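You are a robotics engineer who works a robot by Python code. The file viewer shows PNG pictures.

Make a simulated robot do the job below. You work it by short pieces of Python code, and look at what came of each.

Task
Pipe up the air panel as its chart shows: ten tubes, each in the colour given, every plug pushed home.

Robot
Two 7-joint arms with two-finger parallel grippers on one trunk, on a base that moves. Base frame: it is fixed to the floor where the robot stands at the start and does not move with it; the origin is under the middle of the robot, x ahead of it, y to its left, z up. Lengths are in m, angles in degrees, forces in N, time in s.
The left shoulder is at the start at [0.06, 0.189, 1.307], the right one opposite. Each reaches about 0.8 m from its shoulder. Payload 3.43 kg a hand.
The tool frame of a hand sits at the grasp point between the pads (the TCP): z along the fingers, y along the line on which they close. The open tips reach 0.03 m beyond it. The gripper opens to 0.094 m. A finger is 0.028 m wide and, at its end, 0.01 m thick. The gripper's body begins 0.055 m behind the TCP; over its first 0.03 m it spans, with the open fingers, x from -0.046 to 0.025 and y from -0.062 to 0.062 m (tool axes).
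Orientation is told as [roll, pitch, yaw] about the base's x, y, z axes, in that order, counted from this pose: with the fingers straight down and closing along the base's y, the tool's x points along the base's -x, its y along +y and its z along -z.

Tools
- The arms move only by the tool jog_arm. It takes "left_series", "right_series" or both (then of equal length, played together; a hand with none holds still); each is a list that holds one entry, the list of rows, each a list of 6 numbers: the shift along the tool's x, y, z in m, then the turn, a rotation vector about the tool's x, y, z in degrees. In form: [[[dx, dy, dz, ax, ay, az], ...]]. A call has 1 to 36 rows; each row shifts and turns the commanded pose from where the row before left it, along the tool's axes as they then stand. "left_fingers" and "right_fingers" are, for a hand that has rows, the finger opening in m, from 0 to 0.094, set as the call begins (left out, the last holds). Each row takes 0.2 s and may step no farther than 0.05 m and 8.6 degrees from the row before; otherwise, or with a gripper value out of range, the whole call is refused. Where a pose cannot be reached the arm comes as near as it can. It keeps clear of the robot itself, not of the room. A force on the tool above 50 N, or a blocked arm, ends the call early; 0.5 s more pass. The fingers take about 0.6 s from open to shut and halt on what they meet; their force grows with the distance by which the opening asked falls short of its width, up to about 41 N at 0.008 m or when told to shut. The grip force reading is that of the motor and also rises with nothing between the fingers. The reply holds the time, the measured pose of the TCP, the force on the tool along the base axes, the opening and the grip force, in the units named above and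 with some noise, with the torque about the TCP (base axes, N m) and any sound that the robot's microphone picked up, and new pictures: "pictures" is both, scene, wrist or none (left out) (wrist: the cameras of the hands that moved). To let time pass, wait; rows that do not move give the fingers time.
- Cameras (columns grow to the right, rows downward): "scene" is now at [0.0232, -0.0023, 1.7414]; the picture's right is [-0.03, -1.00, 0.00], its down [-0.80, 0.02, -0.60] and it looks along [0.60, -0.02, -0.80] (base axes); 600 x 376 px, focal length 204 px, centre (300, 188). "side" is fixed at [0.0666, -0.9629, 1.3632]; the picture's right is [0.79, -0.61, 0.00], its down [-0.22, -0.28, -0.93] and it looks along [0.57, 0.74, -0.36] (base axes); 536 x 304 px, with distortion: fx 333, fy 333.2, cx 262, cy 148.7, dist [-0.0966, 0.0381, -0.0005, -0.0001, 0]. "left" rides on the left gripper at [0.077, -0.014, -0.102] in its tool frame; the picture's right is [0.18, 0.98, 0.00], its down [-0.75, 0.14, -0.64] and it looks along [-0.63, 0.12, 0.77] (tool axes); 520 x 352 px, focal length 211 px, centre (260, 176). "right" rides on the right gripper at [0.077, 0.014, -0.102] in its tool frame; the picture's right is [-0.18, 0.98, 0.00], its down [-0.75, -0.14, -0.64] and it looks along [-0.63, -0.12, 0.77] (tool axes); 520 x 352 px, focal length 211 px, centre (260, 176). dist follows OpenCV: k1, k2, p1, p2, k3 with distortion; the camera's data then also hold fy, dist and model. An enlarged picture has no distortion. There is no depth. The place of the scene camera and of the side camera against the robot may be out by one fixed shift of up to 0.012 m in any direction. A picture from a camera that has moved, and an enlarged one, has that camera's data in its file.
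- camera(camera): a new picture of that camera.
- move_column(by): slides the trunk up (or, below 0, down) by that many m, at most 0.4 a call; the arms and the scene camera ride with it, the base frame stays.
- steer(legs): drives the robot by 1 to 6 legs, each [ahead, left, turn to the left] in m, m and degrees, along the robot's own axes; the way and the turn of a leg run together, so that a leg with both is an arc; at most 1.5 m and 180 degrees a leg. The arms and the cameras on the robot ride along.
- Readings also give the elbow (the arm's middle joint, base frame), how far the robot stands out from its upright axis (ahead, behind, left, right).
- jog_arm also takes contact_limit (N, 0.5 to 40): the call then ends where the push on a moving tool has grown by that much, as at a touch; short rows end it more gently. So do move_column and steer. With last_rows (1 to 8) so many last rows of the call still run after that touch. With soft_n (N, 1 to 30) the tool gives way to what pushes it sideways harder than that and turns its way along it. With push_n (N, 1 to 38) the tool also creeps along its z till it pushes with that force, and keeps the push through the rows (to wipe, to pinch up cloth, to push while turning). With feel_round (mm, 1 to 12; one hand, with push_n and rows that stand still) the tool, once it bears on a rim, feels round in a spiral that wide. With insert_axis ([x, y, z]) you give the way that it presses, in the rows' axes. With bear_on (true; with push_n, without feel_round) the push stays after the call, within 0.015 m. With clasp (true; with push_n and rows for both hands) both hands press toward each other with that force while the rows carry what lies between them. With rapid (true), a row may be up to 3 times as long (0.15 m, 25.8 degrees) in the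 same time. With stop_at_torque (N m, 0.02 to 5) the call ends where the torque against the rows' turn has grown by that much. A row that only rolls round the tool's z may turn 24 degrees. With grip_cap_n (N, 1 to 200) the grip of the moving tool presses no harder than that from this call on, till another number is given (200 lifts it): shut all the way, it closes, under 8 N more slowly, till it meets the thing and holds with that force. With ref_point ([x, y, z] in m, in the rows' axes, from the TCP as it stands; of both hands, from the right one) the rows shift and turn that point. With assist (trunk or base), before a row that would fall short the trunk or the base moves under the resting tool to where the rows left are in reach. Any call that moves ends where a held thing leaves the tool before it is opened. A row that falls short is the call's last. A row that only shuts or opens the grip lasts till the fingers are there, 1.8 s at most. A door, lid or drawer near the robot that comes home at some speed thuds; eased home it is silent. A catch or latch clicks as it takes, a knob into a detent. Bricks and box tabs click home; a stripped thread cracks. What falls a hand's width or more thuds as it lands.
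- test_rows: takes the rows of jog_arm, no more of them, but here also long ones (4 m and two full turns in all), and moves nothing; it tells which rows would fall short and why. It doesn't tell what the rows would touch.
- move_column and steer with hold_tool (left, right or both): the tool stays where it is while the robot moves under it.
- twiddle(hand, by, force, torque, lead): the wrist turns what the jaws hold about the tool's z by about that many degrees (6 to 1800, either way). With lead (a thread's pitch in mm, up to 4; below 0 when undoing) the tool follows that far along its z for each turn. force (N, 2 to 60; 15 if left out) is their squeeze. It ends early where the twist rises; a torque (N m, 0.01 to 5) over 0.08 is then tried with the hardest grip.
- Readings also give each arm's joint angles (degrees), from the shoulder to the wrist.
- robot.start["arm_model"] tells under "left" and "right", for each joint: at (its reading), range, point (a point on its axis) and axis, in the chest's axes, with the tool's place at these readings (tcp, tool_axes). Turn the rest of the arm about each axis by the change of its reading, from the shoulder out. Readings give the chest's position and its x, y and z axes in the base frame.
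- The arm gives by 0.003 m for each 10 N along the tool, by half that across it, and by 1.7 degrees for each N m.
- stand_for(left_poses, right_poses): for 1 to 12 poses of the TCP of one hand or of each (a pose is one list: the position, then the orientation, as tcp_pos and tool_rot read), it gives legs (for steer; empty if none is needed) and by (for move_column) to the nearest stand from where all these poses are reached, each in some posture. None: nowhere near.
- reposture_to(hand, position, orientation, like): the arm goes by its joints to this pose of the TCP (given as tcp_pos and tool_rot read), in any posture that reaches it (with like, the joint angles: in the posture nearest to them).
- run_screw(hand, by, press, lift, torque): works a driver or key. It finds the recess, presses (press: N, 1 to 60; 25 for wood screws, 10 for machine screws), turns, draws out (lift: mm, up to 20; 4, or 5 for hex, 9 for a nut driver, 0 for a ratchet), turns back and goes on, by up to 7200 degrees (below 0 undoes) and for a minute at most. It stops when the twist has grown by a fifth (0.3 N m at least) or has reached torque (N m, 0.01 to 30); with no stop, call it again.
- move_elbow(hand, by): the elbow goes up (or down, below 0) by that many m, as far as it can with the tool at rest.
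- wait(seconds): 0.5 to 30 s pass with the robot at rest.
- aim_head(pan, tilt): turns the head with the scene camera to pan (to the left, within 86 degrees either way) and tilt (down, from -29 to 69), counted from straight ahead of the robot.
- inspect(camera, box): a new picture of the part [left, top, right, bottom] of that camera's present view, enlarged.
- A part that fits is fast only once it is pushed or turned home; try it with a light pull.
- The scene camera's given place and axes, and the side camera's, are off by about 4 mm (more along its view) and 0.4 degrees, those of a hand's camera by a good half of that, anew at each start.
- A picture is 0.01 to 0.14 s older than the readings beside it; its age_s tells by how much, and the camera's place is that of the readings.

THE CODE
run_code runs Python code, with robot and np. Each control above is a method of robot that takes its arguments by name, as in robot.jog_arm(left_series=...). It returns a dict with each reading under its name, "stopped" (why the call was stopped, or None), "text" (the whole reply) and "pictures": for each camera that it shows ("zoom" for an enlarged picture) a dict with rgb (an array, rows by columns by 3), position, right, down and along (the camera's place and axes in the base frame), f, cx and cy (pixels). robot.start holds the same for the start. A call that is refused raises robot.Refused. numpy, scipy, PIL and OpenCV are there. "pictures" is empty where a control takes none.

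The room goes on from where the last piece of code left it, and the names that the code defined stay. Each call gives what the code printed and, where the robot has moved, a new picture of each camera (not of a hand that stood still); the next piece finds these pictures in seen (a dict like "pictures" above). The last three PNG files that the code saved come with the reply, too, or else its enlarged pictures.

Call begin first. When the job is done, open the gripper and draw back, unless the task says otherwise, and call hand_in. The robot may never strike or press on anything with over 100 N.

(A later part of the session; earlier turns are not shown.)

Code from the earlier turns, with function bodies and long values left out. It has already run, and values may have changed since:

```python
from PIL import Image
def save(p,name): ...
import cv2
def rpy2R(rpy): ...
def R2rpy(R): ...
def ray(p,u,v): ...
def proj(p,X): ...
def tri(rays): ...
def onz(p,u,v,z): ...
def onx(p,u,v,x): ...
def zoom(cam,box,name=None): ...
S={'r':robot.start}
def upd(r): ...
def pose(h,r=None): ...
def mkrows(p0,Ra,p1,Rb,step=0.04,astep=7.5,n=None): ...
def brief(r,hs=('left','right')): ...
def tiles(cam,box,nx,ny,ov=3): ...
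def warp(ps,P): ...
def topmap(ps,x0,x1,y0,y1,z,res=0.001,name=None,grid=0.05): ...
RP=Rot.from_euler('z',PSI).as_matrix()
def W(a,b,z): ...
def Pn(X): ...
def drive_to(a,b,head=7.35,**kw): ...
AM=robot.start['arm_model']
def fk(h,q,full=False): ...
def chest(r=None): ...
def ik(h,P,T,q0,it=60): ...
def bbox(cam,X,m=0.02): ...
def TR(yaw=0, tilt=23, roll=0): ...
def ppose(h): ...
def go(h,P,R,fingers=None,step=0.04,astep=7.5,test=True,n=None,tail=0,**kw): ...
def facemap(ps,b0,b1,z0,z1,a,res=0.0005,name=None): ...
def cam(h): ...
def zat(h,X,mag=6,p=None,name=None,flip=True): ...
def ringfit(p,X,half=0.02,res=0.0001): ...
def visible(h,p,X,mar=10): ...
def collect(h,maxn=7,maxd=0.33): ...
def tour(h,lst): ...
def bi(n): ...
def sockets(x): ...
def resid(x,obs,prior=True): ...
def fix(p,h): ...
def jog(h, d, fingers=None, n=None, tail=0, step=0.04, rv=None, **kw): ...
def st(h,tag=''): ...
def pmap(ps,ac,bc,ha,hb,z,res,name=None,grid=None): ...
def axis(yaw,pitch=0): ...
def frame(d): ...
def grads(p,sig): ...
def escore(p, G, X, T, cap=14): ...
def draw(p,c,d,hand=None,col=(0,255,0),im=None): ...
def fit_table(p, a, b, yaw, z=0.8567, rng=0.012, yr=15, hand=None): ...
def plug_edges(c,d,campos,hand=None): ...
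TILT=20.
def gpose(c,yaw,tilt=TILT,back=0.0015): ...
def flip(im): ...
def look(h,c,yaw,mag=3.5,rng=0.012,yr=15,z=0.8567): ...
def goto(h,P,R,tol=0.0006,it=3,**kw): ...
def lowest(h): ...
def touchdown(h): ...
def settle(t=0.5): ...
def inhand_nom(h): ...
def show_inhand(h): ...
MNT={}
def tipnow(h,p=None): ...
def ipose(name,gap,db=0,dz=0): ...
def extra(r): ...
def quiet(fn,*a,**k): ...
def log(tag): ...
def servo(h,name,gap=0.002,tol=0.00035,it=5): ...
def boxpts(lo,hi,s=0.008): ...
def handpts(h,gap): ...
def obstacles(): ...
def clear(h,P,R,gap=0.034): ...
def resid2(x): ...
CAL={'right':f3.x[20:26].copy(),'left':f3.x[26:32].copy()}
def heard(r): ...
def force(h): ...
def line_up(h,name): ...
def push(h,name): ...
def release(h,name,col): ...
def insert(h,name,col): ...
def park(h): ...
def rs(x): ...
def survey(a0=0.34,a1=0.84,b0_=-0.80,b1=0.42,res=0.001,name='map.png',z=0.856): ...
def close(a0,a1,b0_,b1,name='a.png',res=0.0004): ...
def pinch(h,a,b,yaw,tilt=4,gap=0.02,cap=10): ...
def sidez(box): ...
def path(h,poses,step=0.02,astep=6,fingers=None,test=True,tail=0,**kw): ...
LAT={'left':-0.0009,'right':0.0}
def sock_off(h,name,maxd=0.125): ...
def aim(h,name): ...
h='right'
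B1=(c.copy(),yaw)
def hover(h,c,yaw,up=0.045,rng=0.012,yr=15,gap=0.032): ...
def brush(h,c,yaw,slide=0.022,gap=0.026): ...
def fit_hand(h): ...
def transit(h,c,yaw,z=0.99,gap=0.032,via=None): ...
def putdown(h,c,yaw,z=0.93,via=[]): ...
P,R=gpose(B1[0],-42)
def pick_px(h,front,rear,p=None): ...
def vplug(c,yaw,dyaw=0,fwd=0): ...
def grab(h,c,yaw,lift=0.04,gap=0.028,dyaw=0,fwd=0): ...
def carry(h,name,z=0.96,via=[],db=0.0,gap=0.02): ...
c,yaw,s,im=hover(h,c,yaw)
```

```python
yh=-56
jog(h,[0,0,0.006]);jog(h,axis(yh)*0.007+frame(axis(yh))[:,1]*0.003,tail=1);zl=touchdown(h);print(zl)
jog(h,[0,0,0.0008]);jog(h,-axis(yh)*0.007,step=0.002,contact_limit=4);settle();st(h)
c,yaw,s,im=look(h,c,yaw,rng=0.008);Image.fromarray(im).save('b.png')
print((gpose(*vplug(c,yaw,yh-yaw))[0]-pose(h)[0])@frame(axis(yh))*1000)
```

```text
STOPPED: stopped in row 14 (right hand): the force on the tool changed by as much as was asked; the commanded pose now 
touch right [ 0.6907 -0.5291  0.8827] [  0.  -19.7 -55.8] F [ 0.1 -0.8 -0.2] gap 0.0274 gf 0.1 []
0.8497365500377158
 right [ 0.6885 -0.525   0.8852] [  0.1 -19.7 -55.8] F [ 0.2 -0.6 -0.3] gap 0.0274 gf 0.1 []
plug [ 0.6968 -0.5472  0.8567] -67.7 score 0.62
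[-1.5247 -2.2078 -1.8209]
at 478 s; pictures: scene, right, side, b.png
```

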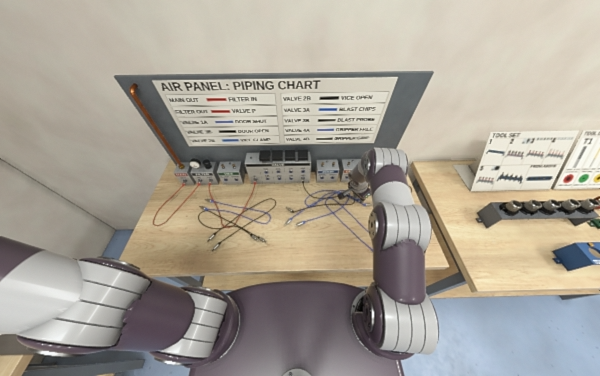

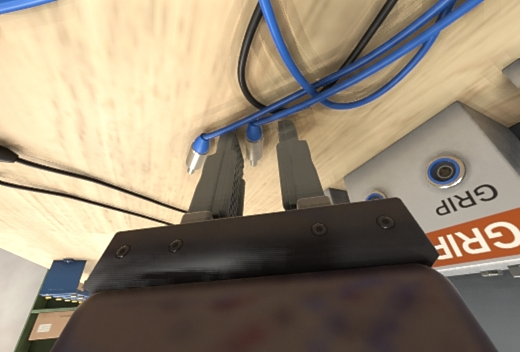

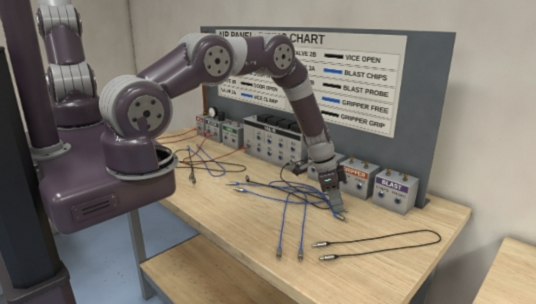

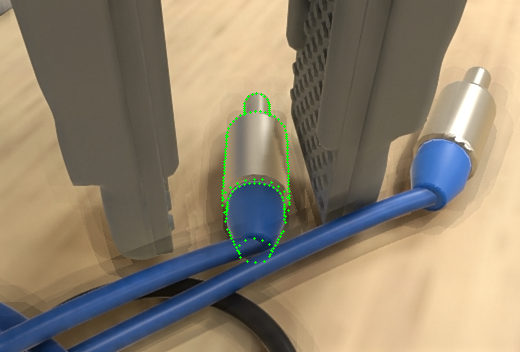

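```python
jog(h,-axis(yh)*0.002-frame(axis(yh))[:,1]*0.001+np.array([0,0,-0.001]),tail=1)
jog(h,[0,0,0],fingers=0.0,tail=5);st(h,'shut')
jog(h,[0,0,0.05],step=0.012);settle();st(h);S['tips']=[]
im=fit_hand(h);Image.fromarray(im).save('a.png')
```

```text
shut right [ 0.6859 -0.5228  0.8826] [  0.1 -19.8 -55.8] F [-0.2 -0.4  1.2] gap 0.0108 gf 41.5 []
 right [ 0.6868 -0.5231  0.9337] [  0.1 -19.7 -55.8] F [-0.1 -0.1 -0.3] gap 0.0108 gf 41.2 []
inhand ax,lat,up(mm) [ 0.2 -0.   1.4] pitch,yaw [-3.4 -0.3] score 0.72 tip off [ 0.1 -0.2 -0.6]
at 482 s; pictures: scene, right, side, a.png
```

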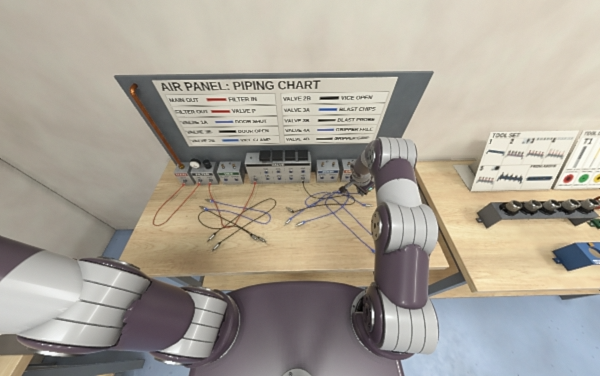

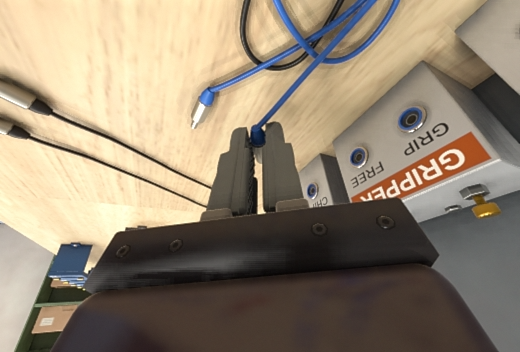

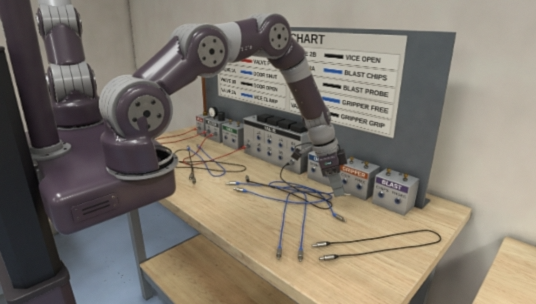

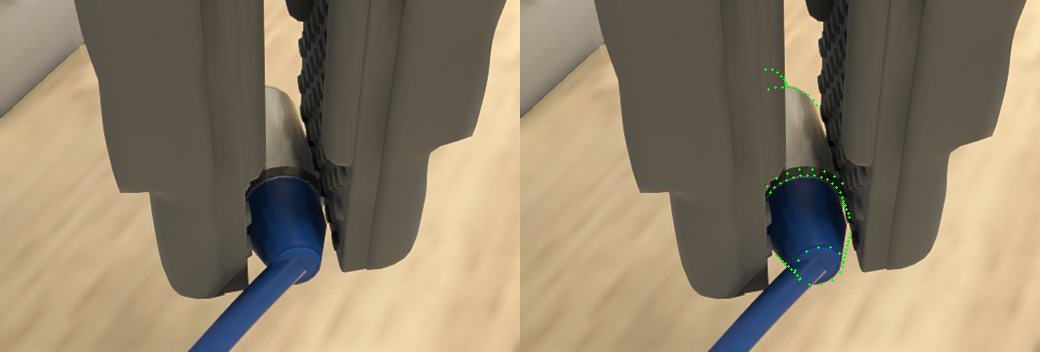

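```python
def carry(h,name,z=0.96,via=[],db=0.0,gap=0.022,dt=0):
    P,R=ipose(name,gap,db=db);R=TR(0,TILT+dt);P=P-np.array([0,0,0.038*np.radians(dt)])-axis(0)*0.027*np.radians(dt);q=Pn(P)
    r=path(h,via+[(W(0.705,q[1],max(z,q[2])),R),(P,R)],step=0.02,astep=7,contact_limit=None) if False else path(h,via+[(W(0.705,q[1],max(z,q[2])),R),(P,R)],step=0.02,astep=7)
    settle();st(h,'before')
    im=fit_hand(h);e,n=aim(h,name);Image.fromarray(im).save('b.png')
carry(h,'4A',z=0.975,via=[(W(0.68,-0.44,0.975),TR(-20,20))],dt=3)
```

```text
before right [ 0.7364 -0.2652  0.9624] [ -0.1 -22.8   0.1] F [-1.7  0.3 -0.1] gap 0.0108 gf 41.2 []
inhand ax,lat,up(mm) [1.8 0.2 0.6] pitch,yaw [-1.8 -0.5] score 0.75 tip off [ 1.8 -0.  -0.4]
rings [('3A', array([ 0.1, -1. ]), 8.66), ('3B', array([ 0. , -1.4]), 8.7), ('DOPEN', array([-1. , -1.1]), 8.71), ('2A', array([ 0.6, -1.1]), 8.72), ('2B', array([ 0.5, -1.5]), 8.75)] off [-1.2 -0.2 -0.4]
to go (mm) [21.8  0.2  2.9] dir [ 1.    -0.006  0.018]
at 487 s; pictures: scene, right, side, b.png
```

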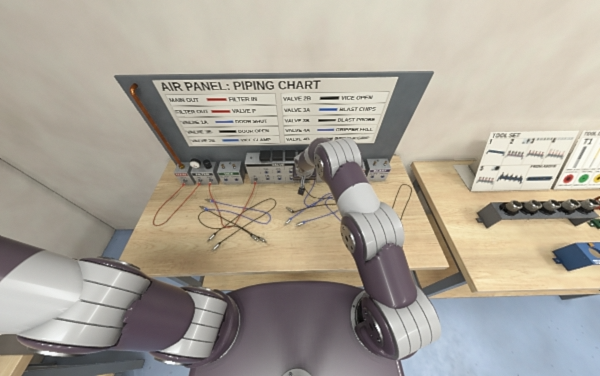

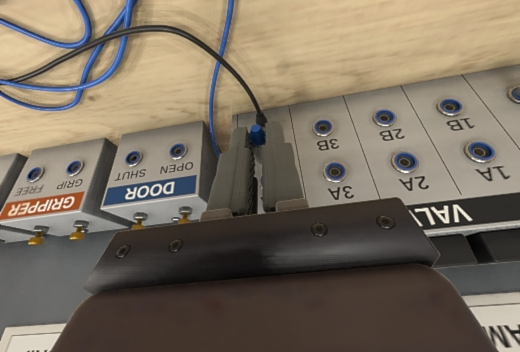

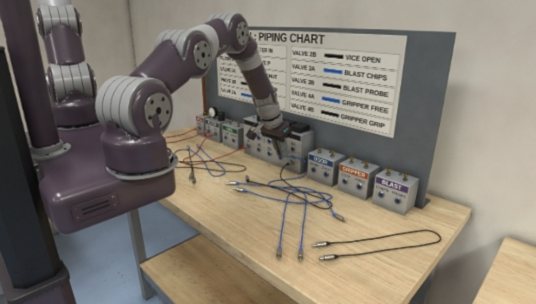

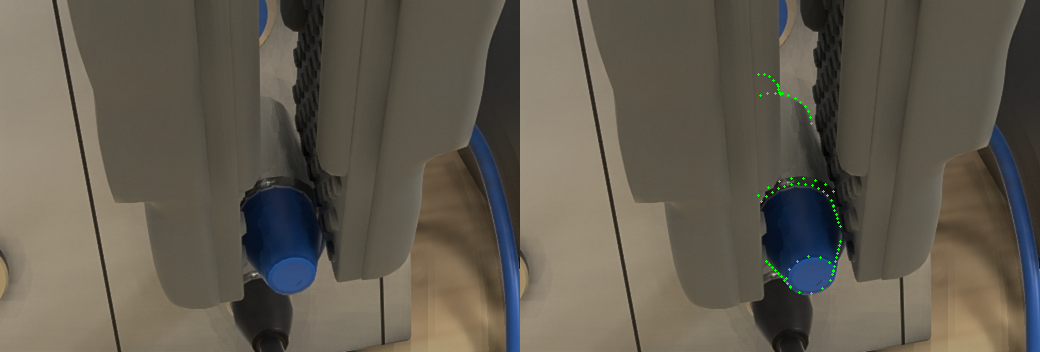

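```python
z=zoom('side',[255,125,345,185],'a.png')
z=zat(h,inhand_nom(h)[0],mag=2,name='c.png')
```

```text
at 487 s; pictures: a.png, c.png
```

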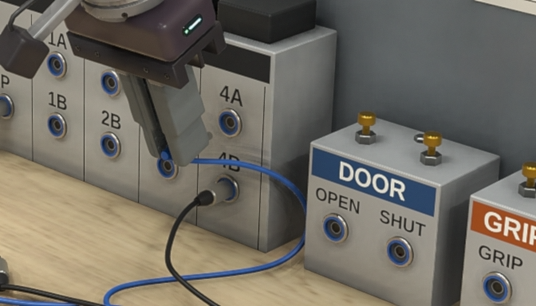

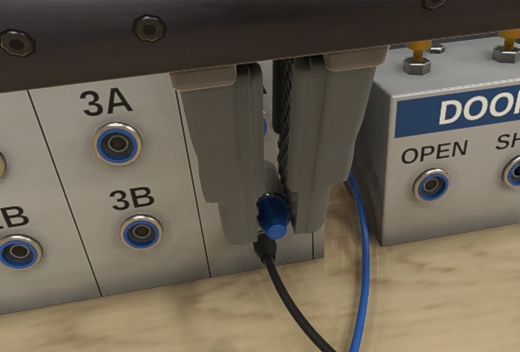

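```python
jog(h,[0,0,0.0015],rv=RP@np.array([0,0.7,0]));settle()
insert(h,'4A','blue')
```

```text
aim [22.8  0.1  1. ] 5
aim [6.2 0.4 0.8] 5
aim [3.7 0.2 0.6] 5
aim [0.7 0.2 0.5] 5
-0.1:(-0,-0,-1) 2.5:(-1,0,1) 4.3:(-5,1,-0) 6.6:(-4,1,-1) 8.8:(-6,-2,0) 7.9:(-11,0,1) 8.9:(-13,-1,1) 11.9:(-11,1,2) 13.8:(-10,-1,2)['heard: snap'] 14.3:(-15,-1,2) 13.5:(-17,1,3) 14.0:(-21,3,2)
snap True depth [-14.1   0.2  -0.3] 5
pull -16.0 -10.8 -3.8 -1.1 3.1 depth [-14.8   0.   -0.7] 5
[]
[]
off right [ 0.7535 -0.2648  1.0153] [ -0.2 -22.3   0.3] F [-0.2  0.5  0.5] gap 0.0284 gf 0.0 []
at 507 s; pictures: scene, right, side, c.png
```

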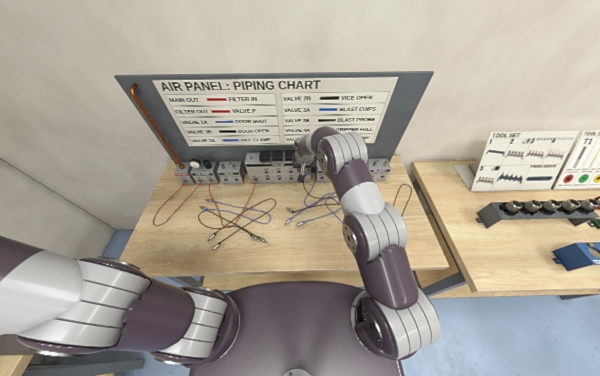

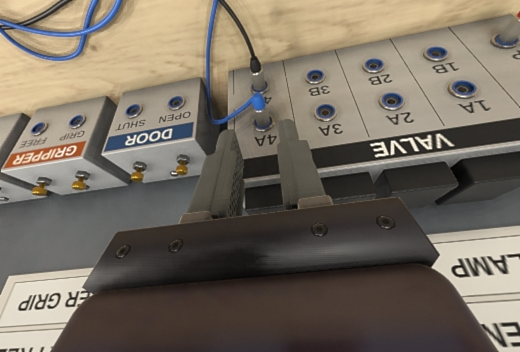

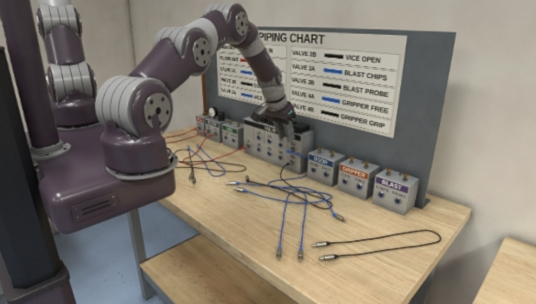

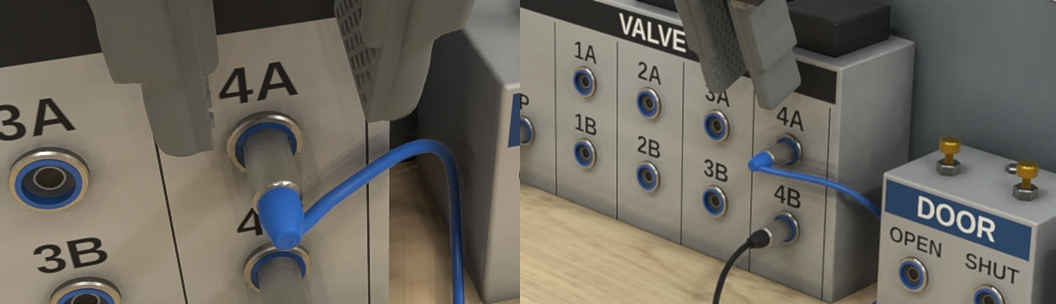

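```python
park(h);settle()
im=survey(0.40,0.82,-0.80,-0.12,0.0006,'a.png')
```

```text
at 512 s; pictures: scene, right, side, a.png
```

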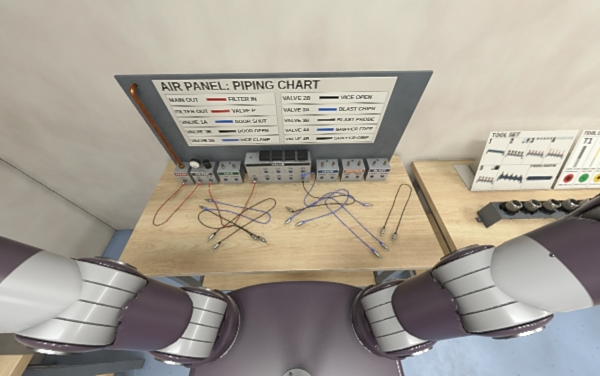

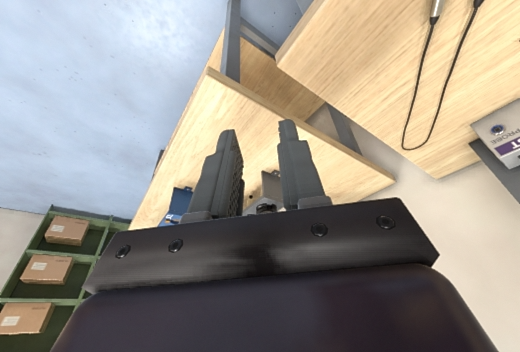

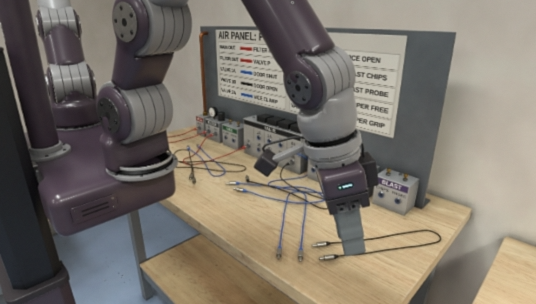

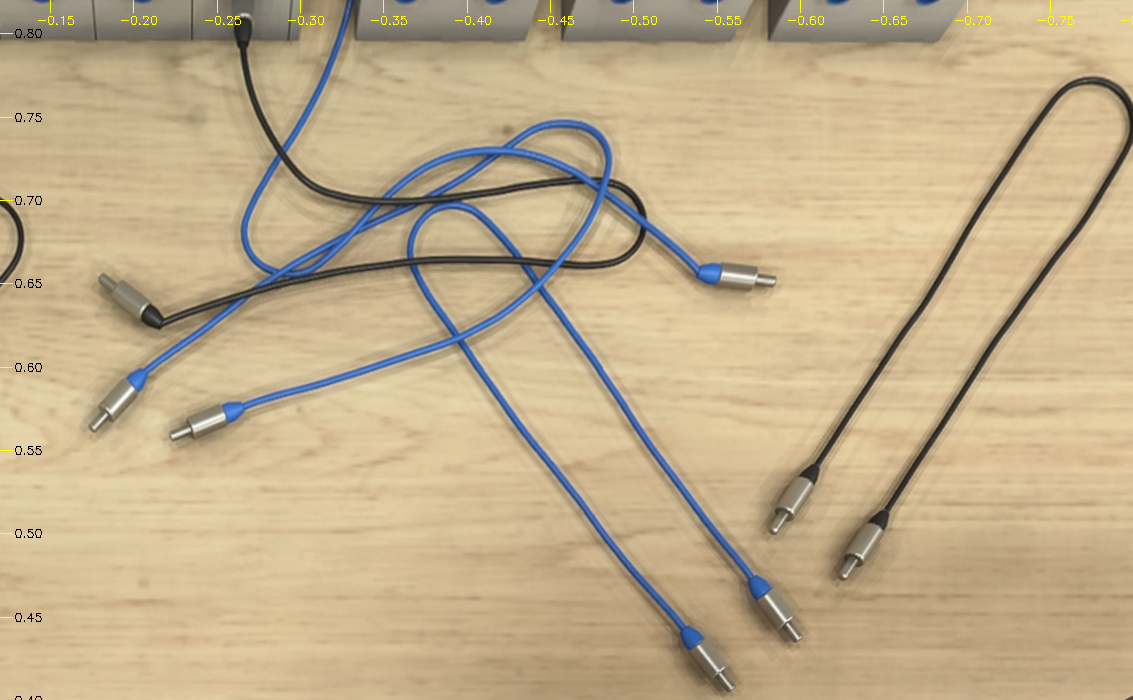

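```python
c,yaw=[0.652,-0.574],-95
transit(h,c,yaw)
c,yaw,s,im=hover(h,c,yaw);assert s>0.5
grab(h,c,yaw,lift=0.045)
carry(h,'GFREE',z=0.93,via=[(W(0.66,-0.56,0.935),TR(-45,20))])
```

```text
Traceback (most recent call last):
  File "code69", line 3, in <module>
    transit(h,c,yaw)
    ~~~~~~~^^^^^^^^^
  File "code59", line 8, in transit
    path(h,pts,step=0.04,astep=7.5,fingers=gap)
    ~~~~^^^^^^^^^^^^^^^^^^^^^^^^^^^^^^^^^^^^^^^
  File "code44", line 12, in path
    if 'every row is in reach' not in t: raise RuntimeError(t)
                                         ^^^^^^^^^^^^^^^^^^^^^
RuntimeError: right hand would fall short: row 3, 4, 5, 6, 7, 8, 9, 10, 11, 12, 13 (row 3: joint 5 at its end (1 is at the shoulder); short by 0.012 m and 1.0 degrees; another posture of the arm reaches the last pose; with assist the robot looks for a place from which the rows are in reach)
at 512 s; pictures: scene, side
```

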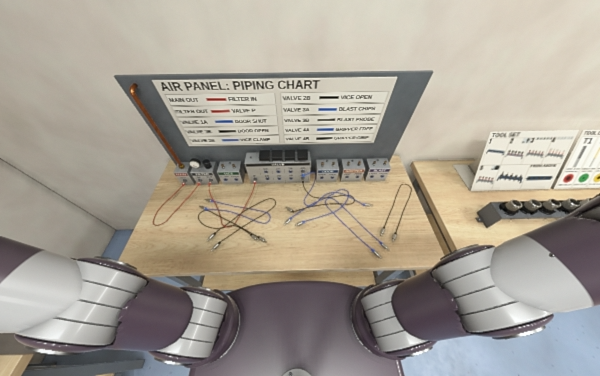

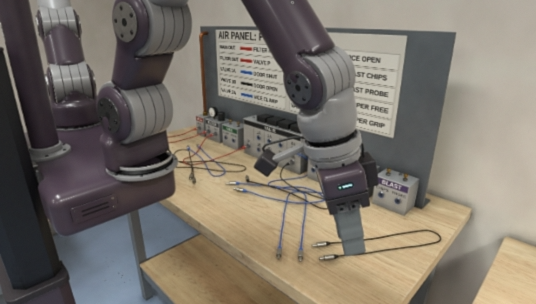

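```python
brief(S['r'])
def iks(h,P,R,dz=0,db=0,da=0):
    cpos,C=chest();cpos=cpos+W(da,db,dz);Pc=C.T@(P-cpos);Tc=C.T@R;out=[]
    sh=np.array(AM[h]['point'][1]);az=np.degrees(np.arctan2(Pc[1]-sh[1],Pc[0]-sh[0]))*(1 if h=='left' else -1)
    lo,hi=np.array(AM[h]['range']).T
    for q5,q6 in[(0,30),(70,30),(-70,30),(0,-30),(130,-40),(-130,-40)]:
        for q7 in(-120,0,120):
            q,e=ik(h,Pc,Tc,[az,35,30,80,q5,q6,q7],40)
            if e<1e-3:
                m=np.minimum(q-lo,hi-q)
                if not any(np.abs(q-o[1])[4:].max()<40 for o in out):out.append((m.min(),q))
    return sorted(out,key=lambda o:-o[0])
P,R=gpose(c,yaw)
for o in iks(h,P,R):print(round(o[0]),o[1].round(0))
for o in iks(h,*ipose('GFREE',0)):print('ins',round(o[0]),o[1].round(0))
```

```text
left [0.2443 0.3698 1.1037] [ -0.1 -15.3  53.1] F [-0.3, 0.1, 0.2] gap 0.0287 gf 0.1 q [78.7, 27.5, -8.9, 126.8, 21.5, 23.3, -51.9]
right [ 0.3932 -0.7371  1.1061] [  0.3 -14.8 -37.8] F [-0.2, -1.0, 0.1] gap 0.0284 gf 0.0 q [77.4, 25.4, -5.3, 124.3, -160.2, -24.3, 130.4]
15 [  8.  57.  35.  51. -32.  40. 112.]
13 [  8.  53.  51.  34. 151. -45. -72.]
ins 30 [ 14.  66.  16.  55.  11.  25. -23.]
at 512 s; pictures: none, as the robot has not moved
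```

```python
def repost(h,P,R,like=None):
    if like is None:
        o=[o for o in iks(h,P,R) if abs(o[1][4])<100];like=o[0][1]
    r=upd(robot.reposture_to(hand=h,position=[float(x) for x in P],orientation=[float(x) for x in R2rpy(R)],like=[float(x) for x in like]));brief(r,[h])
repost(h,W(0.50,-0.55,1.08),TR(-30,10))
transit(h,c,yaw)
c,yaw,s,im=hover(h,c,yaw);assert s>0.5
grab(h,c,yaw,lift=0.045)
carry(h,'GFREE',z=0.93,via=[(W(0.66,-0.56,0.935),TR(-45,20))])
```

```text
Traceback (most recent call last):
  File "code71", line 6, in <module>
    repost(h,W(0.50,-0.55,1.08),TR(-30,10))
    ~~~~~~^^^^^^^^^^^^^^^^^^^^^^^^^^^^^^^^^
  File "code71", line 5, in repost
    r=upd(robot.reposture_to(hand=h,position=[float(x) for x in P],orientation=[float(x) for x in R2rpy(R)],like=[float(x) for x in like]));brief(r,[h])
          ~~~~~~~~~~~~~~~~~~^^^^^^^^^^^^^^^^^^^^^^^^^^^^^^^^^^^^^^^^^^^^^^^^^^^^^^^^^^^^^^^^^^^^^^^^^^^^^^^^^^^^^^^^^^^^^^^^^^^^^^^^^^^^^^
Refused: it found no way there; nothing moved
at 512 s; pictures: scene, side
```

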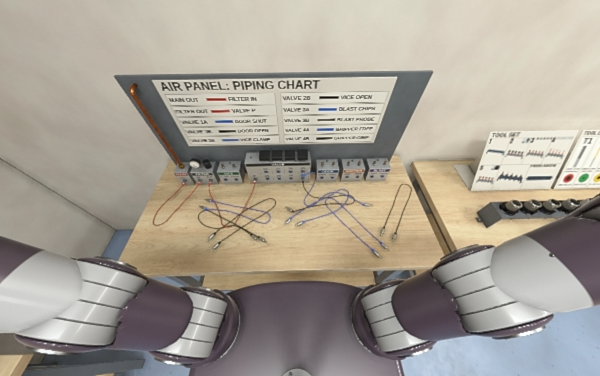

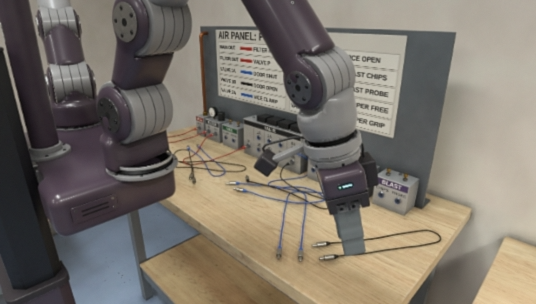

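```python
P,R=pose(h)
for o in iks(h,P,R):print(round(o[0]),o[1].round(0))
for o in iks(h,W(0.50,-0.55,1.08),TR(-30,10)):print('t',round(o[0]),o[1].round(0))
q=np.array(S['r']['right_joint angles']);like=q+np.array([0,0,0,0,180,-2*q[5],-180])
try: repost(h,P,R,like)
except robot.Refused as e: print(e)
```

```text
25 [ 77.   7.  29. 104.  17.  28. -47.]
4 [  77.   31.  -15.  130. -160.  -24.  130.]
t 22 [ 23.   4.  33. 110.  -3.  23.  10.]
right [ 0.3932 -0.7368  1.1056] [  0.1 -14.7 -37.7] F [0.0, -0.3, -0.1] gap 0.0284 gf 0.0 q [77.4, 26.4, -7.1, 125.2, 19.5, 24.3, -49.5]
at 516 s; pictures: scene, side
```

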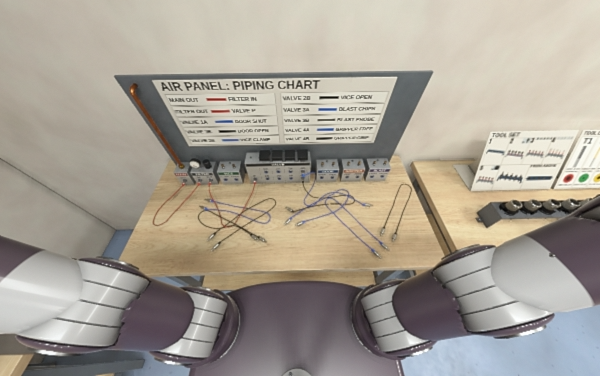

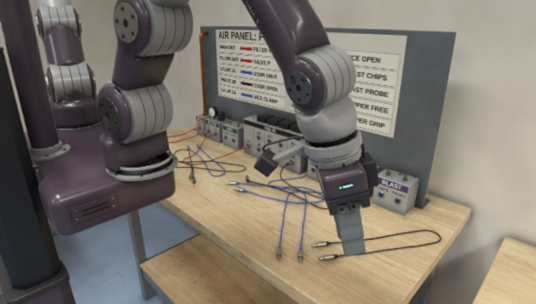

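```python
def hyaw(h):
    R=RP.T@pose(h)[1];return float(np.degrees(np.arctan2(-R[0,1],R[1,1])))
def park(h):
    x,y,hd=S['r']['robot x, y, heading'];a,b,_=Pn([x,y,0]);sg=1 if h=='left' else -1
    p=Pn(pose(h)[0]);zc=S['r']['chest position'][2];pts=[]
    if p[2]<0.99: pts.append((W(min(p[0],0.71),p[1],1.0),pose(h)[1]))
    pts.append((W(min(p[0],0.58),p[1],max(1.03,p[2])),TR(np.clip(hyaw(h),-70,70),6)))
    pts.append((W(a+0.17,b+sg*0.56,max(1.06,zc-0.17)),TR(sg*45,5)))
    path(h,pts,step=0.045,astep=8)
transit(h,c,yaw)
c,yaw,s,im=hover(h,c,yaw);assert s>0.5
grab(h,c,yaw,lift=0.045)
carry(h,'GFREE',z=0.93,via=[(W(0.66,-0.56,0.935),TR(-45,20))])
```

```text
clear 0.0811
hover right [ 0.6558 -0.5482  0.9284] [  0.3 -19.9 -95.1] F [ 0.2 -0.4 -0.1] gap 0.0321 gf 0.1 []
plug [ 0.653  -0.5731  0.8567] -97.5 score 0.73
plug [ 0.6538 -0.5724  0.8567] -97.6 score 0.75
STOPPED: stopped in row 10 (right hand): the force on the tool changed by as much as was asked; the commanded pose now 
touch right [ 0.6575 -0.5485  0.8834] [  0.  -20.  -97.5] F [ 1.5 -1.7  2. ] gap 0.0279 gf 0.0 []
lowest 0.8504
fine [-1.3 -2.5  0.2] 0.75
shut right [ 0.6555 -0.5458  0.8834] [  0.1 -20.  -97.5] F [ 1.   0.3 -0.1] gap 0.0115 gf 41.2 []
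lifted right [ 0.6537 -0.5451  0.927 ] [  0.1 -20.  -97.5] F [ 0.7 -0.6  0.1] gap 0.0115 gf 41.3 []
inhand ax,lat,up(mm) [ 0.2 -0.1 -0.7] pitch,yaw [-2.6 -0.7] score 0.82 tip off [ 0.1 -0.5 -2.2]
before right [ 0.7366 -0.5365  0.9174] [ -0.2 -20.2  -0.3] F [ 0.8 -1.  -0.8] gap 0.0115 gf 40.6 []
inhand ax,lat,up(mm) [-0.2 -0.3 -0.6] pitch,yaw [-1.2  0.3] score 0.76 tip off [-0.2 -0.1 -1.4]
rings [('GGRIP', array([-0.3,  1.2]), 8.57), ('CHIPS', array([0.3, 1. ]), 8.59), ('PROBE', array([0.5, 1. ]), 8.66), ('DSHUT', array([-0.6,  1.2]), 8.62)] off [ 0.7 -0.1  0.7]
to go (mm) [21.   1.3  1.4] dir [ 1.    -0.003 -0.018]
at 535 s; pictures: scene, right, side, a.png, b.png
```

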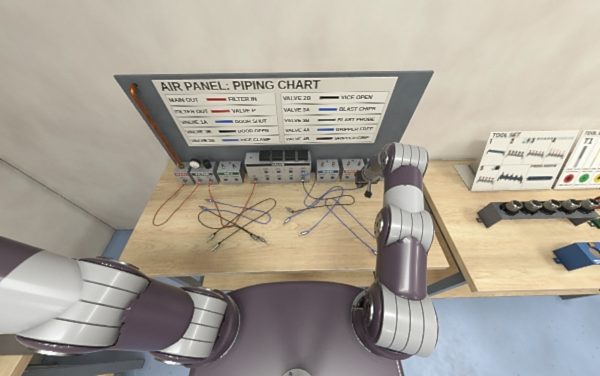

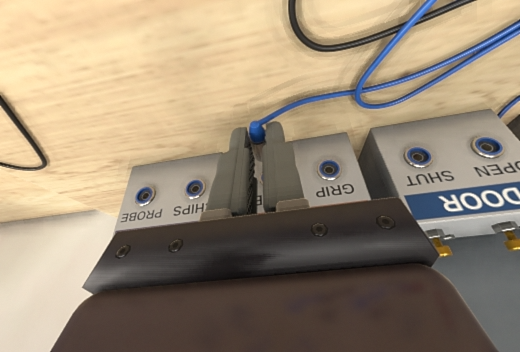

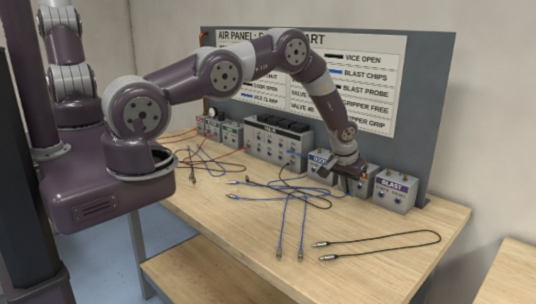

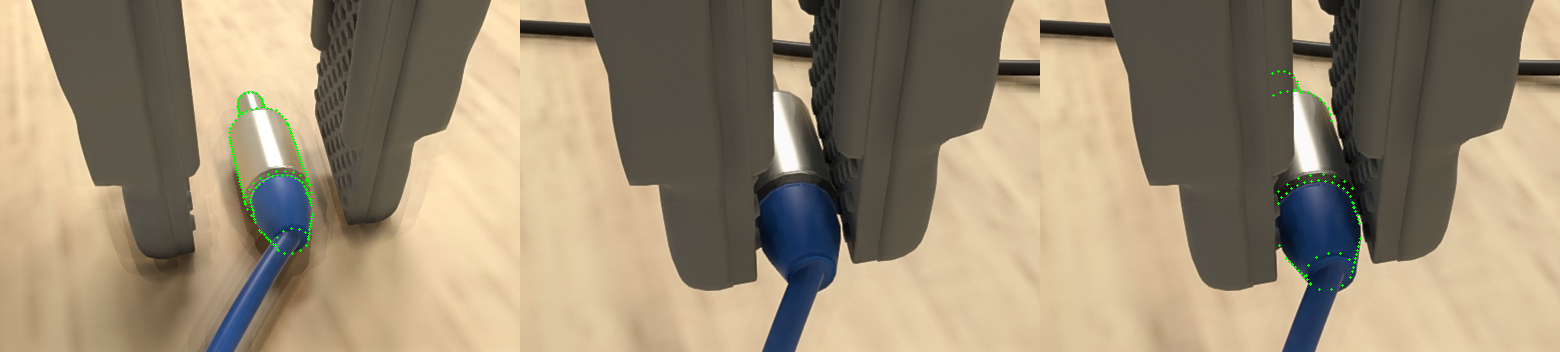

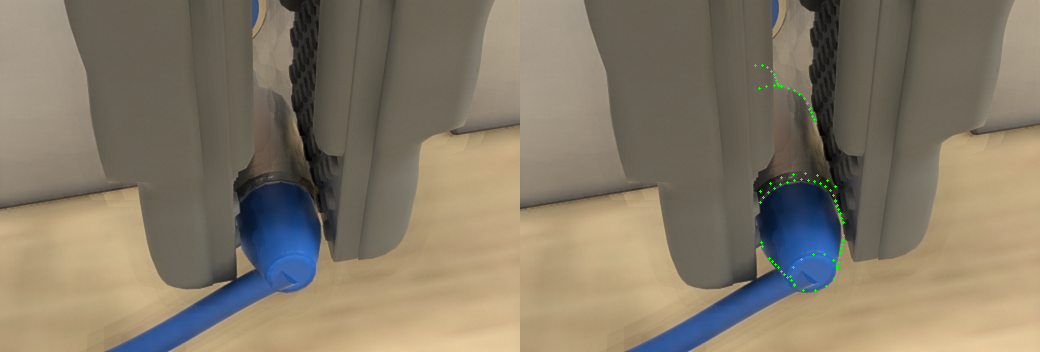

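```python
insert(h,'GFREE','blue')
park(h);settle()
im=survey(0.48,0.82,-0.64,-0.10,0.0005,'a.png')
```

```text
aim [21.   1.3  1.4] 4
aim [ 5.4  0.2 -0.3] 4
aim [3.1 0.7 1.2] 4
aim [ 0.5 -0.6  0.4] 4
1.1:(-0,-0,-0) 3.2:(1,0,0) 4.7:(-0,-1,-0) 5.1:(-3,-3,0) 7.5:(-3,-1,0) 10.1:(-4,-3,-1) 10.4:(-7,-2,1) 11.1:(-10,-1,1) 11.7:(-13,-1,3) 17.1:(-9,-1,0)['heard: snap'] 17.5:(-11,-1,2) 16.8:(-18,-1,1) 17.0:(-19,-2,3)
snap True depth [-15.7   0.3   1.3] 4
pull -13.9 -7.8 -4.8 -2.7 0.7 2.8 depth [-15.7   0.3   1.3] 4
[]
[]
off right [ 0.7565 -0.5364  0.9662] [  0.  -19.9  -0.5] F [ 0.8  0.3 -0.5] gap 0.0282 gf 0.1 []
at 560 s; pictures: scene, right, side, c.png, a.png
```

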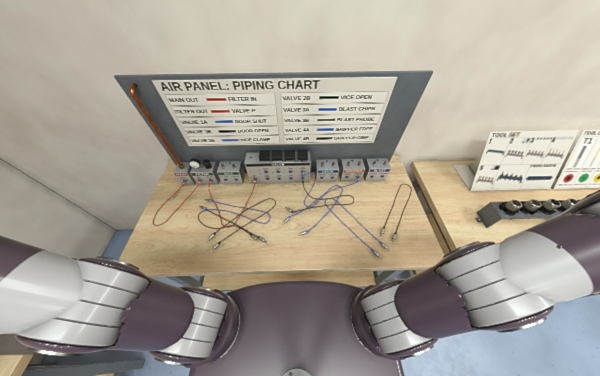

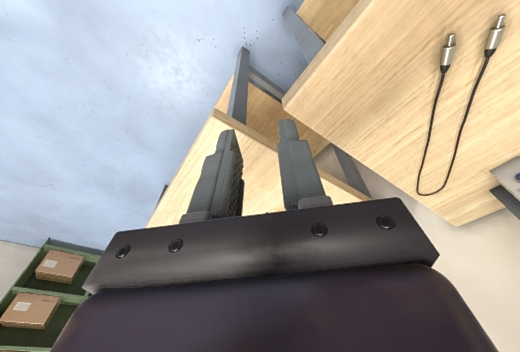

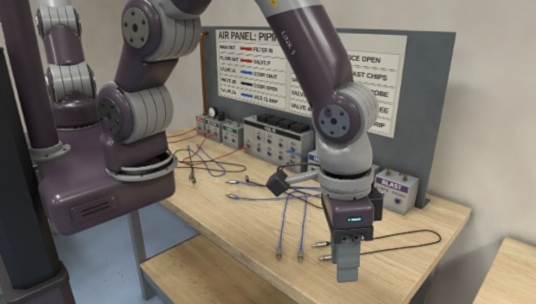

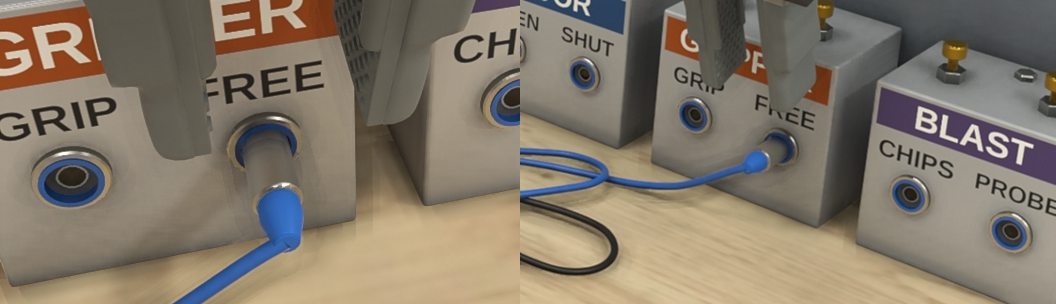

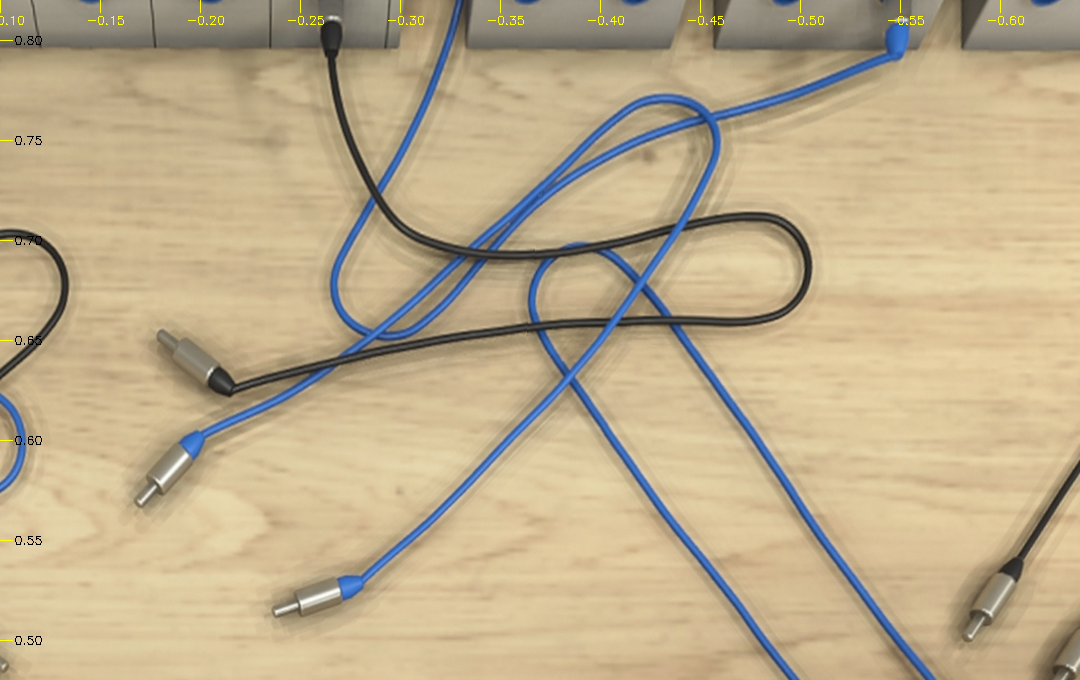

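```python
c,yaw=[0.517,-0.249],105
for o in iks(h,*gpose(c,yaw)):print(round(o[0]),o[1].round(0))
transit(h,c,yaw,via=[(W(0.52,-0.40,1.03),TR(20,5))])
c,yaw,s,im=hover(h,c,yaw);assert s>0.5
grab(h,c,yaw,lift=0.06)
carry(h,'DSHUT',z=0.95,via=[(W(0.54,-0.33,0.99),TR(60,12)),(W(0.62,-0.41,0.99),TR(10,16))])
```

```text
29 [ -11.   38.   47.   80.   52.   26. -143.]
15 [ -11.   68.  -11.  116. -111.  -21.   18.]
5 [ -11.   20.   90.   38. -147.  -38.   59.]
clear 0.1723
hover right [ 0.5257 -0.2736  0.9267] [ -0.1 -19.6 105. ] F [ 0.1 -0.4 -0.1] gap 0.0314 gf 0.1 []
plug [ 0.5184 -0.2496  0.8567] 109.3 score 0.65
plug [ 0.517  -0.2502  0.8567] 109.0 score 0.65
STOPPED: stopped in row 13 (right hand): the force on the tool changed by as much as was asked; the commanded pose now 
touch right [ 0.525  -0.2714  0.8835] [ -0.1 -20.1 109.3] F [ 0.3 -0.3  1. ] gap 0.0283 gf 0.0 []
lowest 0.8506
fine [-2.1 -1.2  0.2] 0.68
shut right [ 0.5261 -0.2715  0.884 ] [  0.  -20.2 109.2] F [ 0.1 -0.1  0.4] gap 0.0114 gf 41.2 []
lifted right [ 0.5256 -0.2723  0.9441] [  0.  -20.2 109.2] F [-0.6  0.4 -0.1] gap 0.0114 gf 41.8 []
inhand ax,lat,up(mm) [ 0.1 -0.1 -1.1] pitch,yaw [ 0.2 -0.1] score 0.82 tip off [ 0.1 -0.2 -1. ]
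before right [ 0.7388 -0.4104  0.9149] [ -0.2 -19.8  -0. ] F [0.1 1.  1.2] gap 0.0114 gf 41.4 []
inhand ax,lat,up(mm) [ 0.1 -0.4 -1.1] pitch,yaw [0.1 0.9] score 0.71 tip off [ 0.1  0.1 -1. ]
rings [('DOPEN', array([0.1, 0.3]), 8.62), ('GGRIP', array([0. , 0.3]), 8.64)] off [-0.1  0.1  0.3]
to go (mm) [19.9 -0.6  1.8] dir [ 1.     0.013 -0.002]
at 582 s; pictures: scene, right, side, a.png, b.png
```

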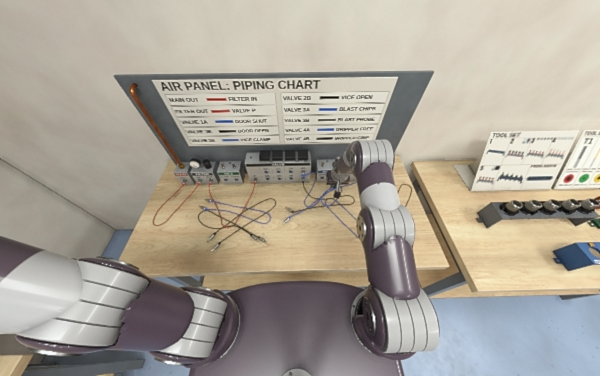

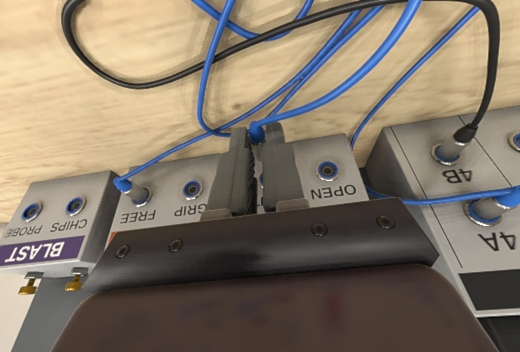

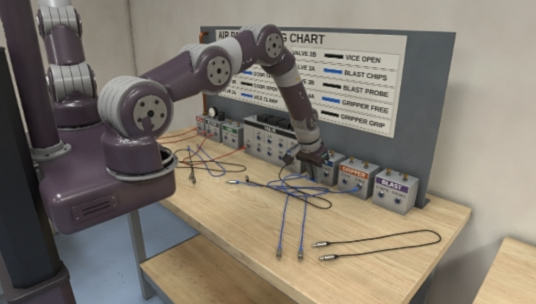

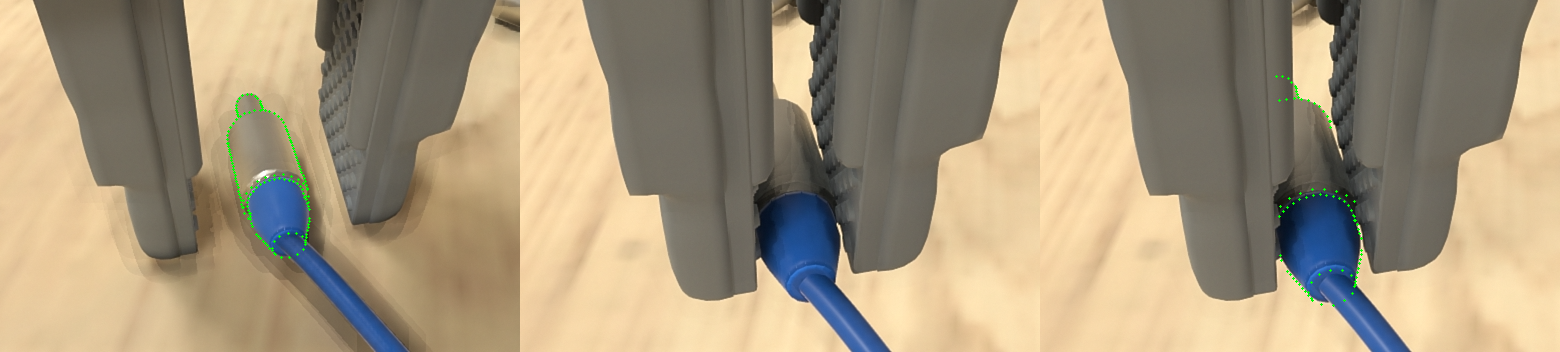

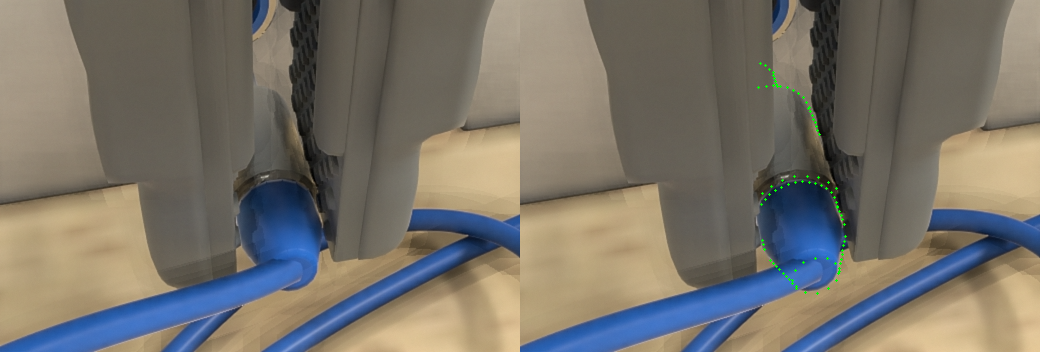

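```python
insert(h,'DSHUT','blue')
park(h);settle()
im=survey(0.48,0.82,-0.64,-0.10,0.0005,'a.png')
```

```text
aim [19.9 -0.6  1.8] 2
aim [6.9 1.3 0.3] 2
aim [ 3.5  0.1 -0.2] 2
aim [ 0.9 -0.7  0.8] 2
3.9:(1,1,0) 4.0:(-1,-0,0) 5.4:(-2,-1,1) 9.2:(-4,-2,3) 10.1:(-3,-2,2) 11.6:(-5,-0,3) 12.6:(-9,-2,3) 11.6:(-11,-2,2) 12.6:(-13,-2,2) 16.4:(-10,-2,3)['heard: snap'] 16.9:(-11,-2,2) 16.9:(-16,-3,4) 16.9:(-17,-2,4) 17.3:(-22,-2,2)
snap True depth [-15.6  -0.    0.9] 2
pull -14.8 -11.7 -6.8 -4.0 -0.7 0.1 2.3 depth [-15.4  -0.    0.7] 2
[]
[]
off right [ 0.7559 -0.409   0.9641] [ -0.1 -20.3  -0.2] F [ 0.   0.1 -0.2] gap 0.0287 gf 0.1 []
at 609 s; pictures: scene, right, side, c.png, a.png
```

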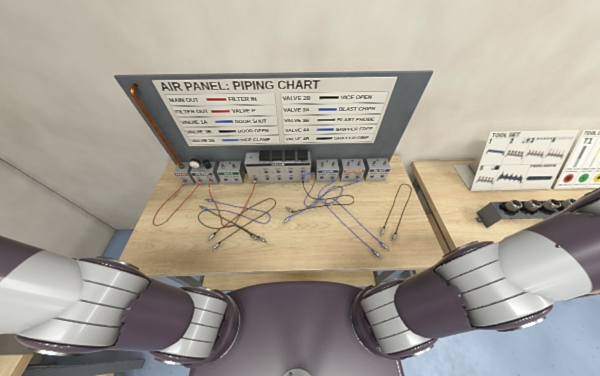

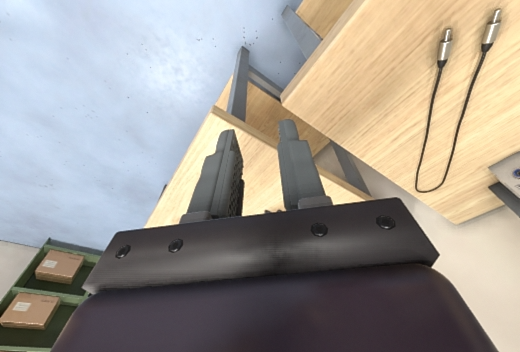

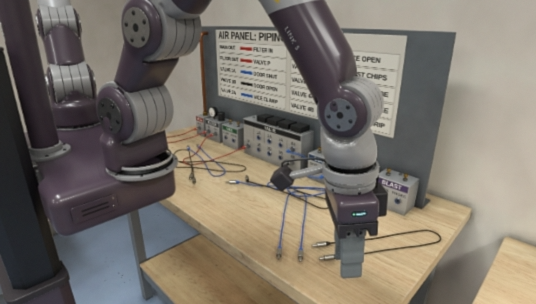

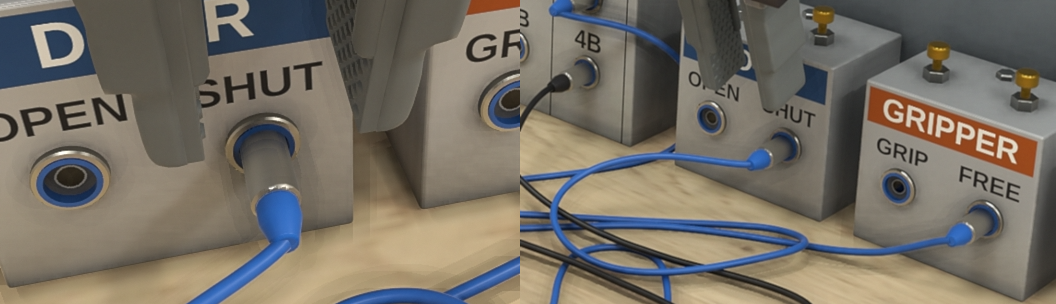

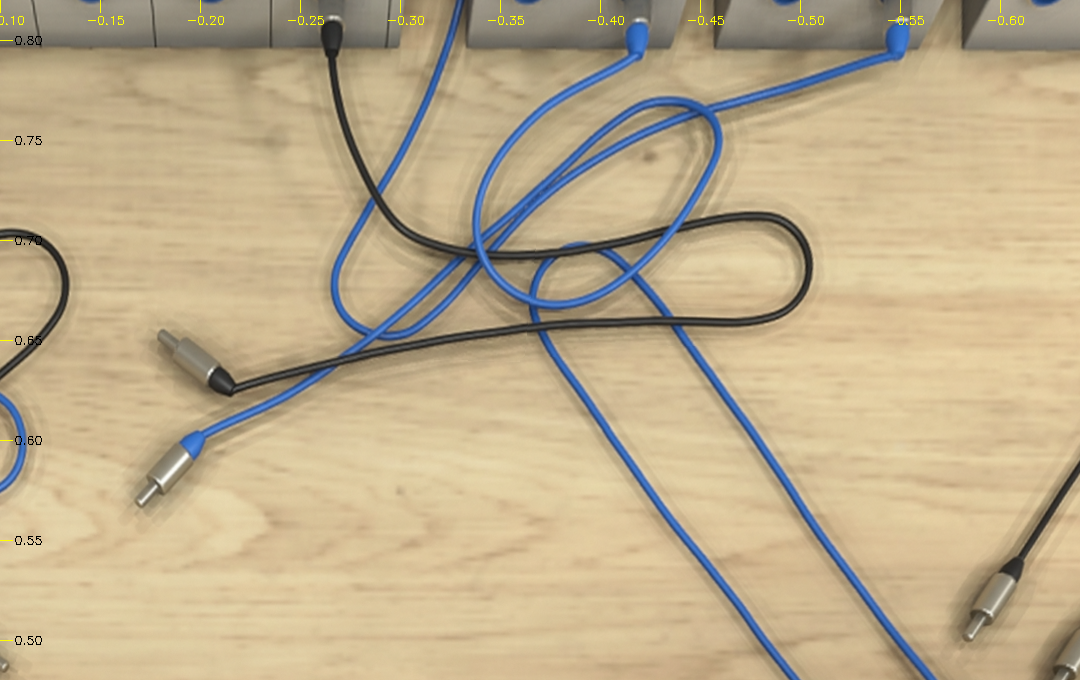

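```python
c,yaw=[0.646,-0.188],45
transit(h,c,yaw,via=[(W(0.55,-0.40,1.03),TR(10,5))])
c,yaw,s,im=hover(h,c,yaw);assert s>0.45
grab(h,c,yaw,lift=0.06)
carry(h,'GGRIP',z=0.96,via=[(W(0.60,-0.30,0.99),TR(30,15)),(W(0.60,-0.45,0.99),TR(10,15))])
```

```text
clear 0.0797
hover right [ 0.6242 -0.2078  0.9307] [ -0.  -19.8  44.8] F [ 0.2  0.6 -0.6] gap 0.0315 gf 0.0 []
plug [ 0.6446 -0.1895  0.8567] 52.3 score 0.62
plug [ 0.6443 -0.1895  0.8567] 52.0 score 0.6
STOPPED: stopped in row 12 (right hand): the force on the tool changed by as much as was asked; the commanded pose now 
touch right [ 0.629  -0.2063  0.8835] [ -0.  -20.6  52.4] F [-0.3  1.   0.7] gap 0.0285 gf 0.1 []
lowest 0.8505
fine [-1.  -1.6  0.2] 0.61
shut right [ 0.6293 -0.2088  0.8825] [ -0.  -20.5  52.2] F [0.7 0.1 0.9] gap 0.0115 gf 41.0 []
lifted right [ 0.6296 -0.2098  0.9431] [ -0.  -20.3  52.3] F [0.1 0.4 0. ] gap 0.0115 gf 40.8 []
inhand ax,lat,up(mm) [-0.1  0.  -1.3] pitch,yaw [-0.4 -0.1] score 0.73 tip off [-0.1 -0.1 -1.5]
before right [ 0.7365 -0.4863  0.9147] [ -0.  -19.9  -0.1] F [-0.5  0.7  0.5] gap 0.0115 gf 41.0 []
inhand ax,lat,up(mm) [-0.3 -0.  -1.4] pitch,yaw [-0.1  1. ] score 0.68 tip off [-0.3  0.5 -1.5]
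rings [('CHIPS', array([-0.3, -0.2]), 8.74), ('DOPEN', array([ 2.1, -0.5]), 8.75)] off [-1.6  1.   0.5]
to go (mm) [23.1  1.9  2.6] dir [ 1.     0.016 -0.004]
at 630 s; pictures: scene, right, side, a.png, b.png
```

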